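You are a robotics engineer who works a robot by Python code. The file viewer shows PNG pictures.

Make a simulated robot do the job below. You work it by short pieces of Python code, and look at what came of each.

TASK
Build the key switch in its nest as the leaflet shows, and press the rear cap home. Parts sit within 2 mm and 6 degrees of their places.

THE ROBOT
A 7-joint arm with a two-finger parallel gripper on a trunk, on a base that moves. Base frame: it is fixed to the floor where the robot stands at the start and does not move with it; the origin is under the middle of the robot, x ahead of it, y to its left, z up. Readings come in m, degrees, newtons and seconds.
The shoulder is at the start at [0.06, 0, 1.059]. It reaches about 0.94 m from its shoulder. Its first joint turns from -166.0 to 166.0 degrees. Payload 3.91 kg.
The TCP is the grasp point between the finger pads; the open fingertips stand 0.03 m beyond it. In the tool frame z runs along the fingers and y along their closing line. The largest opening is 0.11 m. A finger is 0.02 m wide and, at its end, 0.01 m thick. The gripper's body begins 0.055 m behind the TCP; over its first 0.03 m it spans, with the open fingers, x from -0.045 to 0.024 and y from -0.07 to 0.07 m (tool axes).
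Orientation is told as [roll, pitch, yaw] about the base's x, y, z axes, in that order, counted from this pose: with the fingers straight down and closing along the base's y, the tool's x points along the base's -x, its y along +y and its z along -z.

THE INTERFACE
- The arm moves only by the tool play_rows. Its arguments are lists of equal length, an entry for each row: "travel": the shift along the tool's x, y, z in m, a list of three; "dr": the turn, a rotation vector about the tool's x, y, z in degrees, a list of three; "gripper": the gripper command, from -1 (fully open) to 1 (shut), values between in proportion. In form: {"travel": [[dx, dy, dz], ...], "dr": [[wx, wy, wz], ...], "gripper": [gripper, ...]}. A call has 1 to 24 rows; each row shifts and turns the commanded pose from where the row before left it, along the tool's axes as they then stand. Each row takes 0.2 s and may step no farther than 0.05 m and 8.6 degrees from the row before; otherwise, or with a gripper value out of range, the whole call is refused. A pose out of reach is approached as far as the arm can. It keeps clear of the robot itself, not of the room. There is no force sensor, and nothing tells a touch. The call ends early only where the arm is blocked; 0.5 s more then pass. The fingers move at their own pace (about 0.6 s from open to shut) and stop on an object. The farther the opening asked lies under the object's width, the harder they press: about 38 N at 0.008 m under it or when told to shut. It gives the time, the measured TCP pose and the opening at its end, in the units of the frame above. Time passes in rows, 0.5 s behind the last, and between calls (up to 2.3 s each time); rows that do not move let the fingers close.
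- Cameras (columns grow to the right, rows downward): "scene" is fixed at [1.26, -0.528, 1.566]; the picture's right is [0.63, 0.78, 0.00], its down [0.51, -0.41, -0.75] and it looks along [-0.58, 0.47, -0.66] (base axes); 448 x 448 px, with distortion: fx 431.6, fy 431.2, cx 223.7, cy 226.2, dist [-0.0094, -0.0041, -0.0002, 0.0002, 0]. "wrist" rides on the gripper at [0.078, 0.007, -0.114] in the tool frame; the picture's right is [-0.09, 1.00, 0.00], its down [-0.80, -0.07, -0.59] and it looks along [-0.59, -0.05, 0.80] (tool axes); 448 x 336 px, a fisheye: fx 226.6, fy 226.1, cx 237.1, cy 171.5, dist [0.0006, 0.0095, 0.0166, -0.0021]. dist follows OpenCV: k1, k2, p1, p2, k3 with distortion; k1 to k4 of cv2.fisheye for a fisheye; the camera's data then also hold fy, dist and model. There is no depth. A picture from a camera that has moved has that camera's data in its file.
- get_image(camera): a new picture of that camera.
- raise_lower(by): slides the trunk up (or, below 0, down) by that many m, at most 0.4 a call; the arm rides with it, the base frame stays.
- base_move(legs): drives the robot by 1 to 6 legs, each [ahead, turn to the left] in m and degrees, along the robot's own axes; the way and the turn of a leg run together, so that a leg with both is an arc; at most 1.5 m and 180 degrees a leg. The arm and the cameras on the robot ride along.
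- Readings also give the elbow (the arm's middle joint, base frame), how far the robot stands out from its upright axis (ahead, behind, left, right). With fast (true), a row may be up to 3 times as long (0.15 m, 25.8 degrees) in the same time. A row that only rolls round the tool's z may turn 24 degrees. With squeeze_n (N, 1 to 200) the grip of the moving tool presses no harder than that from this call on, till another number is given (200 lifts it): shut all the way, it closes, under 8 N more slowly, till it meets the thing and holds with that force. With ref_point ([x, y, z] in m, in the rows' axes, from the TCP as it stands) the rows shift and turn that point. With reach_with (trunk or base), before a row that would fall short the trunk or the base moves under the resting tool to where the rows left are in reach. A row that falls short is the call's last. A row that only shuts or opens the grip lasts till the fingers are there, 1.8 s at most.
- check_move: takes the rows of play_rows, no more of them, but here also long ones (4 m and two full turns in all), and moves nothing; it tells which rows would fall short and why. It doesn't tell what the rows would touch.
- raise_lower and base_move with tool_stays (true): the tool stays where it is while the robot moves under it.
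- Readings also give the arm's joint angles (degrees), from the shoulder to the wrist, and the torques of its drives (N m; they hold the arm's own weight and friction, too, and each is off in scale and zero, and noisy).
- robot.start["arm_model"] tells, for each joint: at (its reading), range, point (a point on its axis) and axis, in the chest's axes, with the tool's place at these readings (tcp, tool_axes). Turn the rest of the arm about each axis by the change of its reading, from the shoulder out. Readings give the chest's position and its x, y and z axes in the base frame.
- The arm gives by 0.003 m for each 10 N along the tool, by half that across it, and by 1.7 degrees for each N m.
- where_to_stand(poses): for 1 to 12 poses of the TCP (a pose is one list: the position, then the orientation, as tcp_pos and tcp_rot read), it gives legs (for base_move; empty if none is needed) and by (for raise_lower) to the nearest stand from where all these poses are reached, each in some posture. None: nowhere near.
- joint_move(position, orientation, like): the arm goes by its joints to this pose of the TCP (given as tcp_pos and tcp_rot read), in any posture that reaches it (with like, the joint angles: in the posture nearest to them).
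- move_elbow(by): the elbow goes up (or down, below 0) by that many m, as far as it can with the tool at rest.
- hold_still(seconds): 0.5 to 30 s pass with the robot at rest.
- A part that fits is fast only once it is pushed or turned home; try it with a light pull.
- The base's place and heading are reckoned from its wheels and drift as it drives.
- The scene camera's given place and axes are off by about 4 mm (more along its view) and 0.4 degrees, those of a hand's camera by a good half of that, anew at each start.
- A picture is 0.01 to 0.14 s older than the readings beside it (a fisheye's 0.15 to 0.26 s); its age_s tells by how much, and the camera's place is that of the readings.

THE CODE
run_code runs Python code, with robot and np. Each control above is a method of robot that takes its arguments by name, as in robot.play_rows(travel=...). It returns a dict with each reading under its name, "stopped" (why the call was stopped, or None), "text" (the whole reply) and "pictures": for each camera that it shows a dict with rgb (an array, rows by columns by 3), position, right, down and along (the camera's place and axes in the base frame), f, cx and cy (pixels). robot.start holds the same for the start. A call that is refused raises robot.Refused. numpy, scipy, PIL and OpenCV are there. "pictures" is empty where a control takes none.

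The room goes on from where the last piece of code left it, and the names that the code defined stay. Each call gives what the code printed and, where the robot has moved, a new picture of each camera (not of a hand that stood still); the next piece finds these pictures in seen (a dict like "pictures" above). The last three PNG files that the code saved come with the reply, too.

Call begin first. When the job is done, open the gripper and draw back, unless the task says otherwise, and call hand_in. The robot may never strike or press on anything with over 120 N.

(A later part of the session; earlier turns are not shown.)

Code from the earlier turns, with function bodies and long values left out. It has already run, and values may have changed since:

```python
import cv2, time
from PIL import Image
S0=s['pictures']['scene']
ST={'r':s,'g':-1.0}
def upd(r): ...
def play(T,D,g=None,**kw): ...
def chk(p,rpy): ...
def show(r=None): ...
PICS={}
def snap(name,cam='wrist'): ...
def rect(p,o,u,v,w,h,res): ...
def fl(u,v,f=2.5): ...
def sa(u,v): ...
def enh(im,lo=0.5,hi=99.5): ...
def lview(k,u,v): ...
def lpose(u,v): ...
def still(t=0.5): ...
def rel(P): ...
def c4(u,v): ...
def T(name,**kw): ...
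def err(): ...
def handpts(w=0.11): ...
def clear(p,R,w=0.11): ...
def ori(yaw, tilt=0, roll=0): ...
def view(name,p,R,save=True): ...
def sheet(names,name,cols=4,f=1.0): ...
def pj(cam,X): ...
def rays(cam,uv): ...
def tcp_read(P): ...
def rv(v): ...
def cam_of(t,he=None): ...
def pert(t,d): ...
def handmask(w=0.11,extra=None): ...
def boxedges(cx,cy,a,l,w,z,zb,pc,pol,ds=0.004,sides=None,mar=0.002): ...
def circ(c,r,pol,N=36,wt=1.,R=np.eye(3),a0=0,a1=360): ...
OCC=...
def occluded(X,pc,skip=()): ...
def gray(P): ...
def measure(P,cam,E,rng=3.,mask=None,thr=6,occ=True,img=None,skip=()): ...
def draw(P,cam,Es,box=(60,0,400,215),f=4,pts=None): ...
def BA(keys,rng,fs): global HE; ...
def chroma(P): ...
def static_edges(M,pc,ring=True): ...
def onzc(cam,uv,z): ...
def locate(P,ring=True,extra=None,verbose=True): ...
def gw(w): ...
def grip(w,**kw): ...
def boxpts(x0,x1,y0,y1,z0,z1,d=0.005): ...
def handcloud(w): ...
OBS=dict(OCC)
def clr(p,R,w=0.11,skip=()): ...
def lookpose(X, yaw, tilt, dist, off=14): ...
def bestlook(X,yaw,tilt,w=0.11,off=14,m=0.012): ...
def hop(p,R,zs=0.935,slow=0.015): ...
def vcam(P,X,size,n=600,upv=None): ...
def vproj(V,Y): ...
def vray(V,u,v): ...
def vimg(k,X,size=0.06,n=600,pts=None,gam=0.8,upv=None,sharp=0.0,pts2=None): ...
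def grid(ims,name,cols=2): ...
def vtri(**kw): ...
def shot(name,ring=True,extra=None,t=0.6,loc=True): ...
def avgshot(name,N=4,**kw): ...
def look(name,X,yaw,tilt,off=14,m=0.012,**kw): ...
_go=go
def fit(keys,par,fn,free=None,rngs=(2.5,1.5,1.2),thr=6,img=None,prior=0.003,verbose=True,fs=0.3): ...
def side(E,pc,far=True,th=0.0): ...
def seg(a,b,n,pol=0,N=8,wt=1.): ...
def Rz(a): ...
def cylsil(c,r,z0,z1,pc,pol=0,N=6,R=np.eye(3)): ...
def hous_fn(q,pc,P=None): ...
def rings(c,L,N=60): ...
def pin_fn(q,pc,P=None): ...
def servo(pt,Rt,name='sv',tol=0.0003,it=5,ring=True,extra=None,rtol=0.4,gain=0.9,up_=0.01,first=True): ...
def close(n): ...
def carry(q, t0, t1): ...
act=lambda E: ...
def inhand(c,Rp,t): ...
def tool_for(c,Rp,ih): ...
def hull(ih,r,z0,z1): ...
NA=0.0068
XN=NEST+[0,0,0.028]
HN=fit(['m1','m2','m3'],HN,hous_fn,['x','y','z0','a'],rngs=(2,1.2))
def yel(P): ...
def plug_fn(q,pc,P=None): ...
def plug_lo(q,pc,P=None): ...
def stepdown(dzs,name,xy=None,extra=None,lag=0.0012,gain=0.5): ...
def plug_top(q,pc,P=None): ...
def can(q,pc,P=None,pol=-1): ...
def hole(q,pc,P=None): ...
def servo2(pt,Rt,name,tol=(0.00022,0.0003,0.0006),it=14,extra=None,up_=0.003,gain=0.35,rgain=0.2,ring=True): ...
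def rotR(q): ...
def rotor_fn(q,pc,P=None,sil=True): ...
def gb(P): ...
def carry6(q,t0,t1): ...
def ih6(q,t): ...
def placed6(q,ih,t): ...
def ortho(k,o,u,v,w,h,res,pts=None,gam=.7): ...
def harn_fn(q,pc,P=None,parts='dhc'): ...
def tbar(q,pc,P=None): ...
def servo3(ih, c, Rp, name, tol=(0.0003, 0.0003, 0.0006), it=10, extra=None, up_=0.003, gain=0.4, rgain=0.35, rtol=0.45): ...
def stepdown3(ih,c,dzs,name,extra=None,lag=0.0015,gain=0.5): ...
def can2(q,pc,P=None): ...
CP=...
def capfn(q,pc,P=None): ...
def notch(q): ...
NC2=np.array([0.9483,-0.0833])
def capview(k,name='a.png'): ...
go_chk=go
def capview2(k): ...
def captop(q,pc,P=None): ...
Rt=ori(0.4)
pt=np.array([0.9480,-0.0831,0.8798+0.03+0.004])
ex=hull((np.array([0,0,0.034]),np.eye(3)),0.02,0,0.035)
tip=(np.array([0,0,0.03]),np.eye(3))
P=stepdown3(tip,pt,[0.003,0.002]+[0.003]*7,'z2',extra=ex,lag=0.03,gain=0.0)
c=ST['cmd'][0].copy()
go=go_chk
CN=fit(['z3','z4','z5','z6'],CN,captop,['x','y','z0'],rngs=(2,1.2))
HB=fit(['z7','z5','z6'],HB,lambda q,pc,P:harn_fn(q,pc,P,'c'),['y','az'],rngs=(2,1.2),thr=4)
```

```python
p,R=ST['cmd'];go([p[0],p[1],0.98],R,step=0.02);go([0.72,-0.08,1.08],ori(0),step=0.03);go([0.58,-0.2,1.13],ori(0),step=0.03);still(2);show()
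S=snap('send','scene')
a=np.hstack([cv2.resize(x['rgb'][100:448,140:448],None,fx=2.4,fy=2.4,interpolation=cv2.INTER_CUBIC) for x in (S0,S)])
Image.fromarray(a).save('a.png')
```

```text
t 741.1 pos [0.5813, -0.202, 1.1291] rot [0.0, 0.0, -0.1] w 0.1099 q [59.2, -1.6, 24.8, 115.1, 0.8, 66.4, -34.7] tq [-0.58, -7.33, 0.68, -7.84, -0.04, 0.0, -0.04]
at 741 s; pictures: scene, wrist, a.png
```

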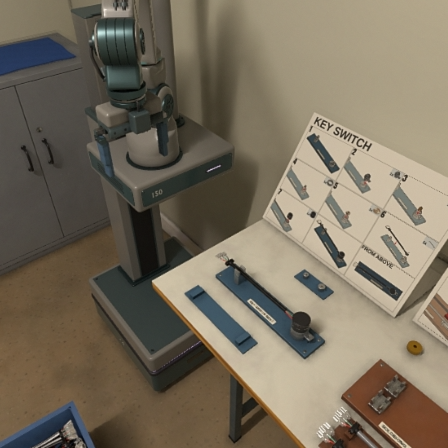

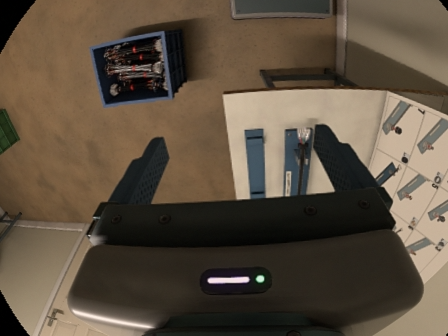

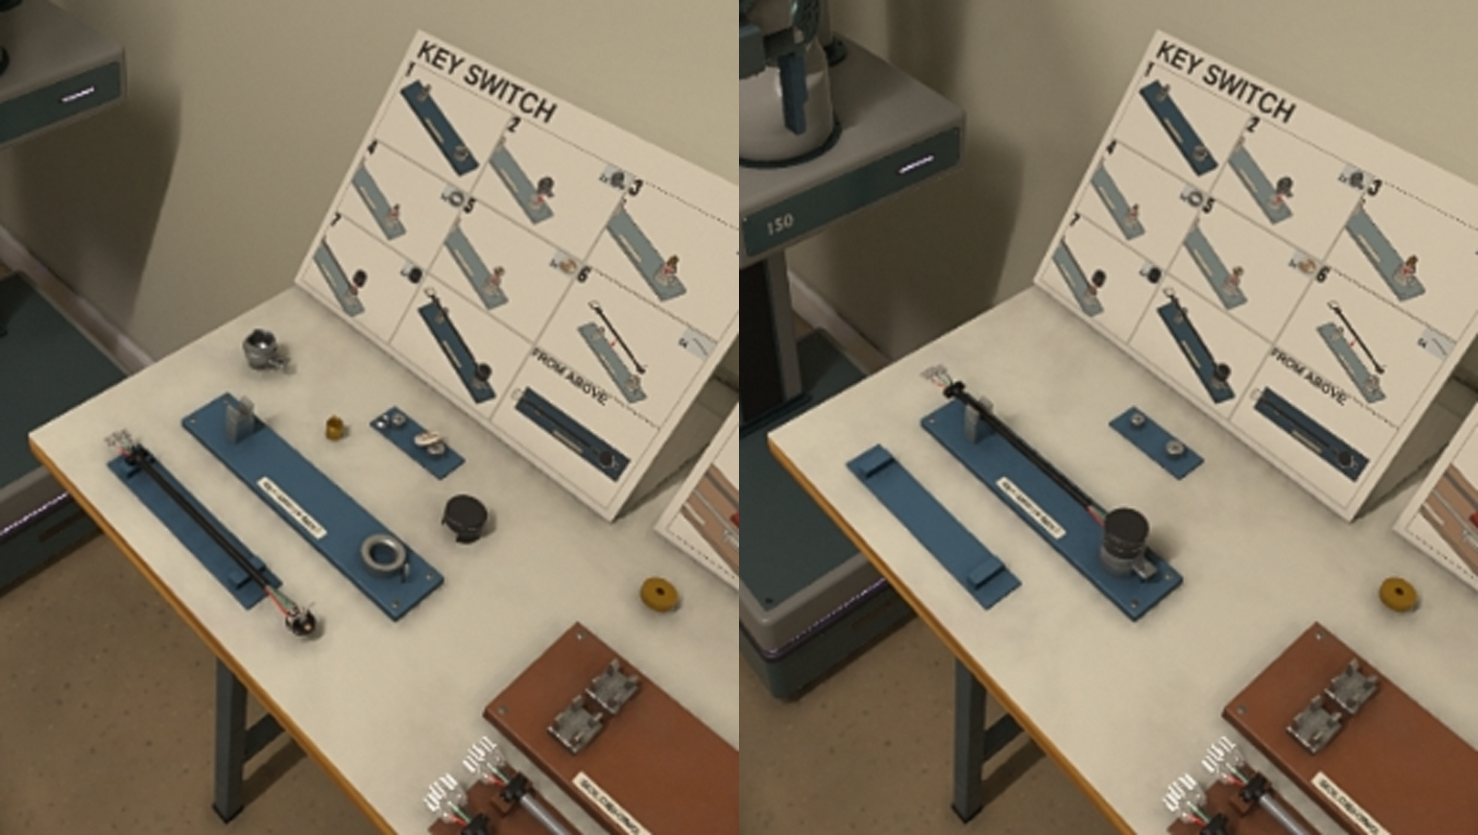

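Request:
hand_in()

```text
Handed in.
```

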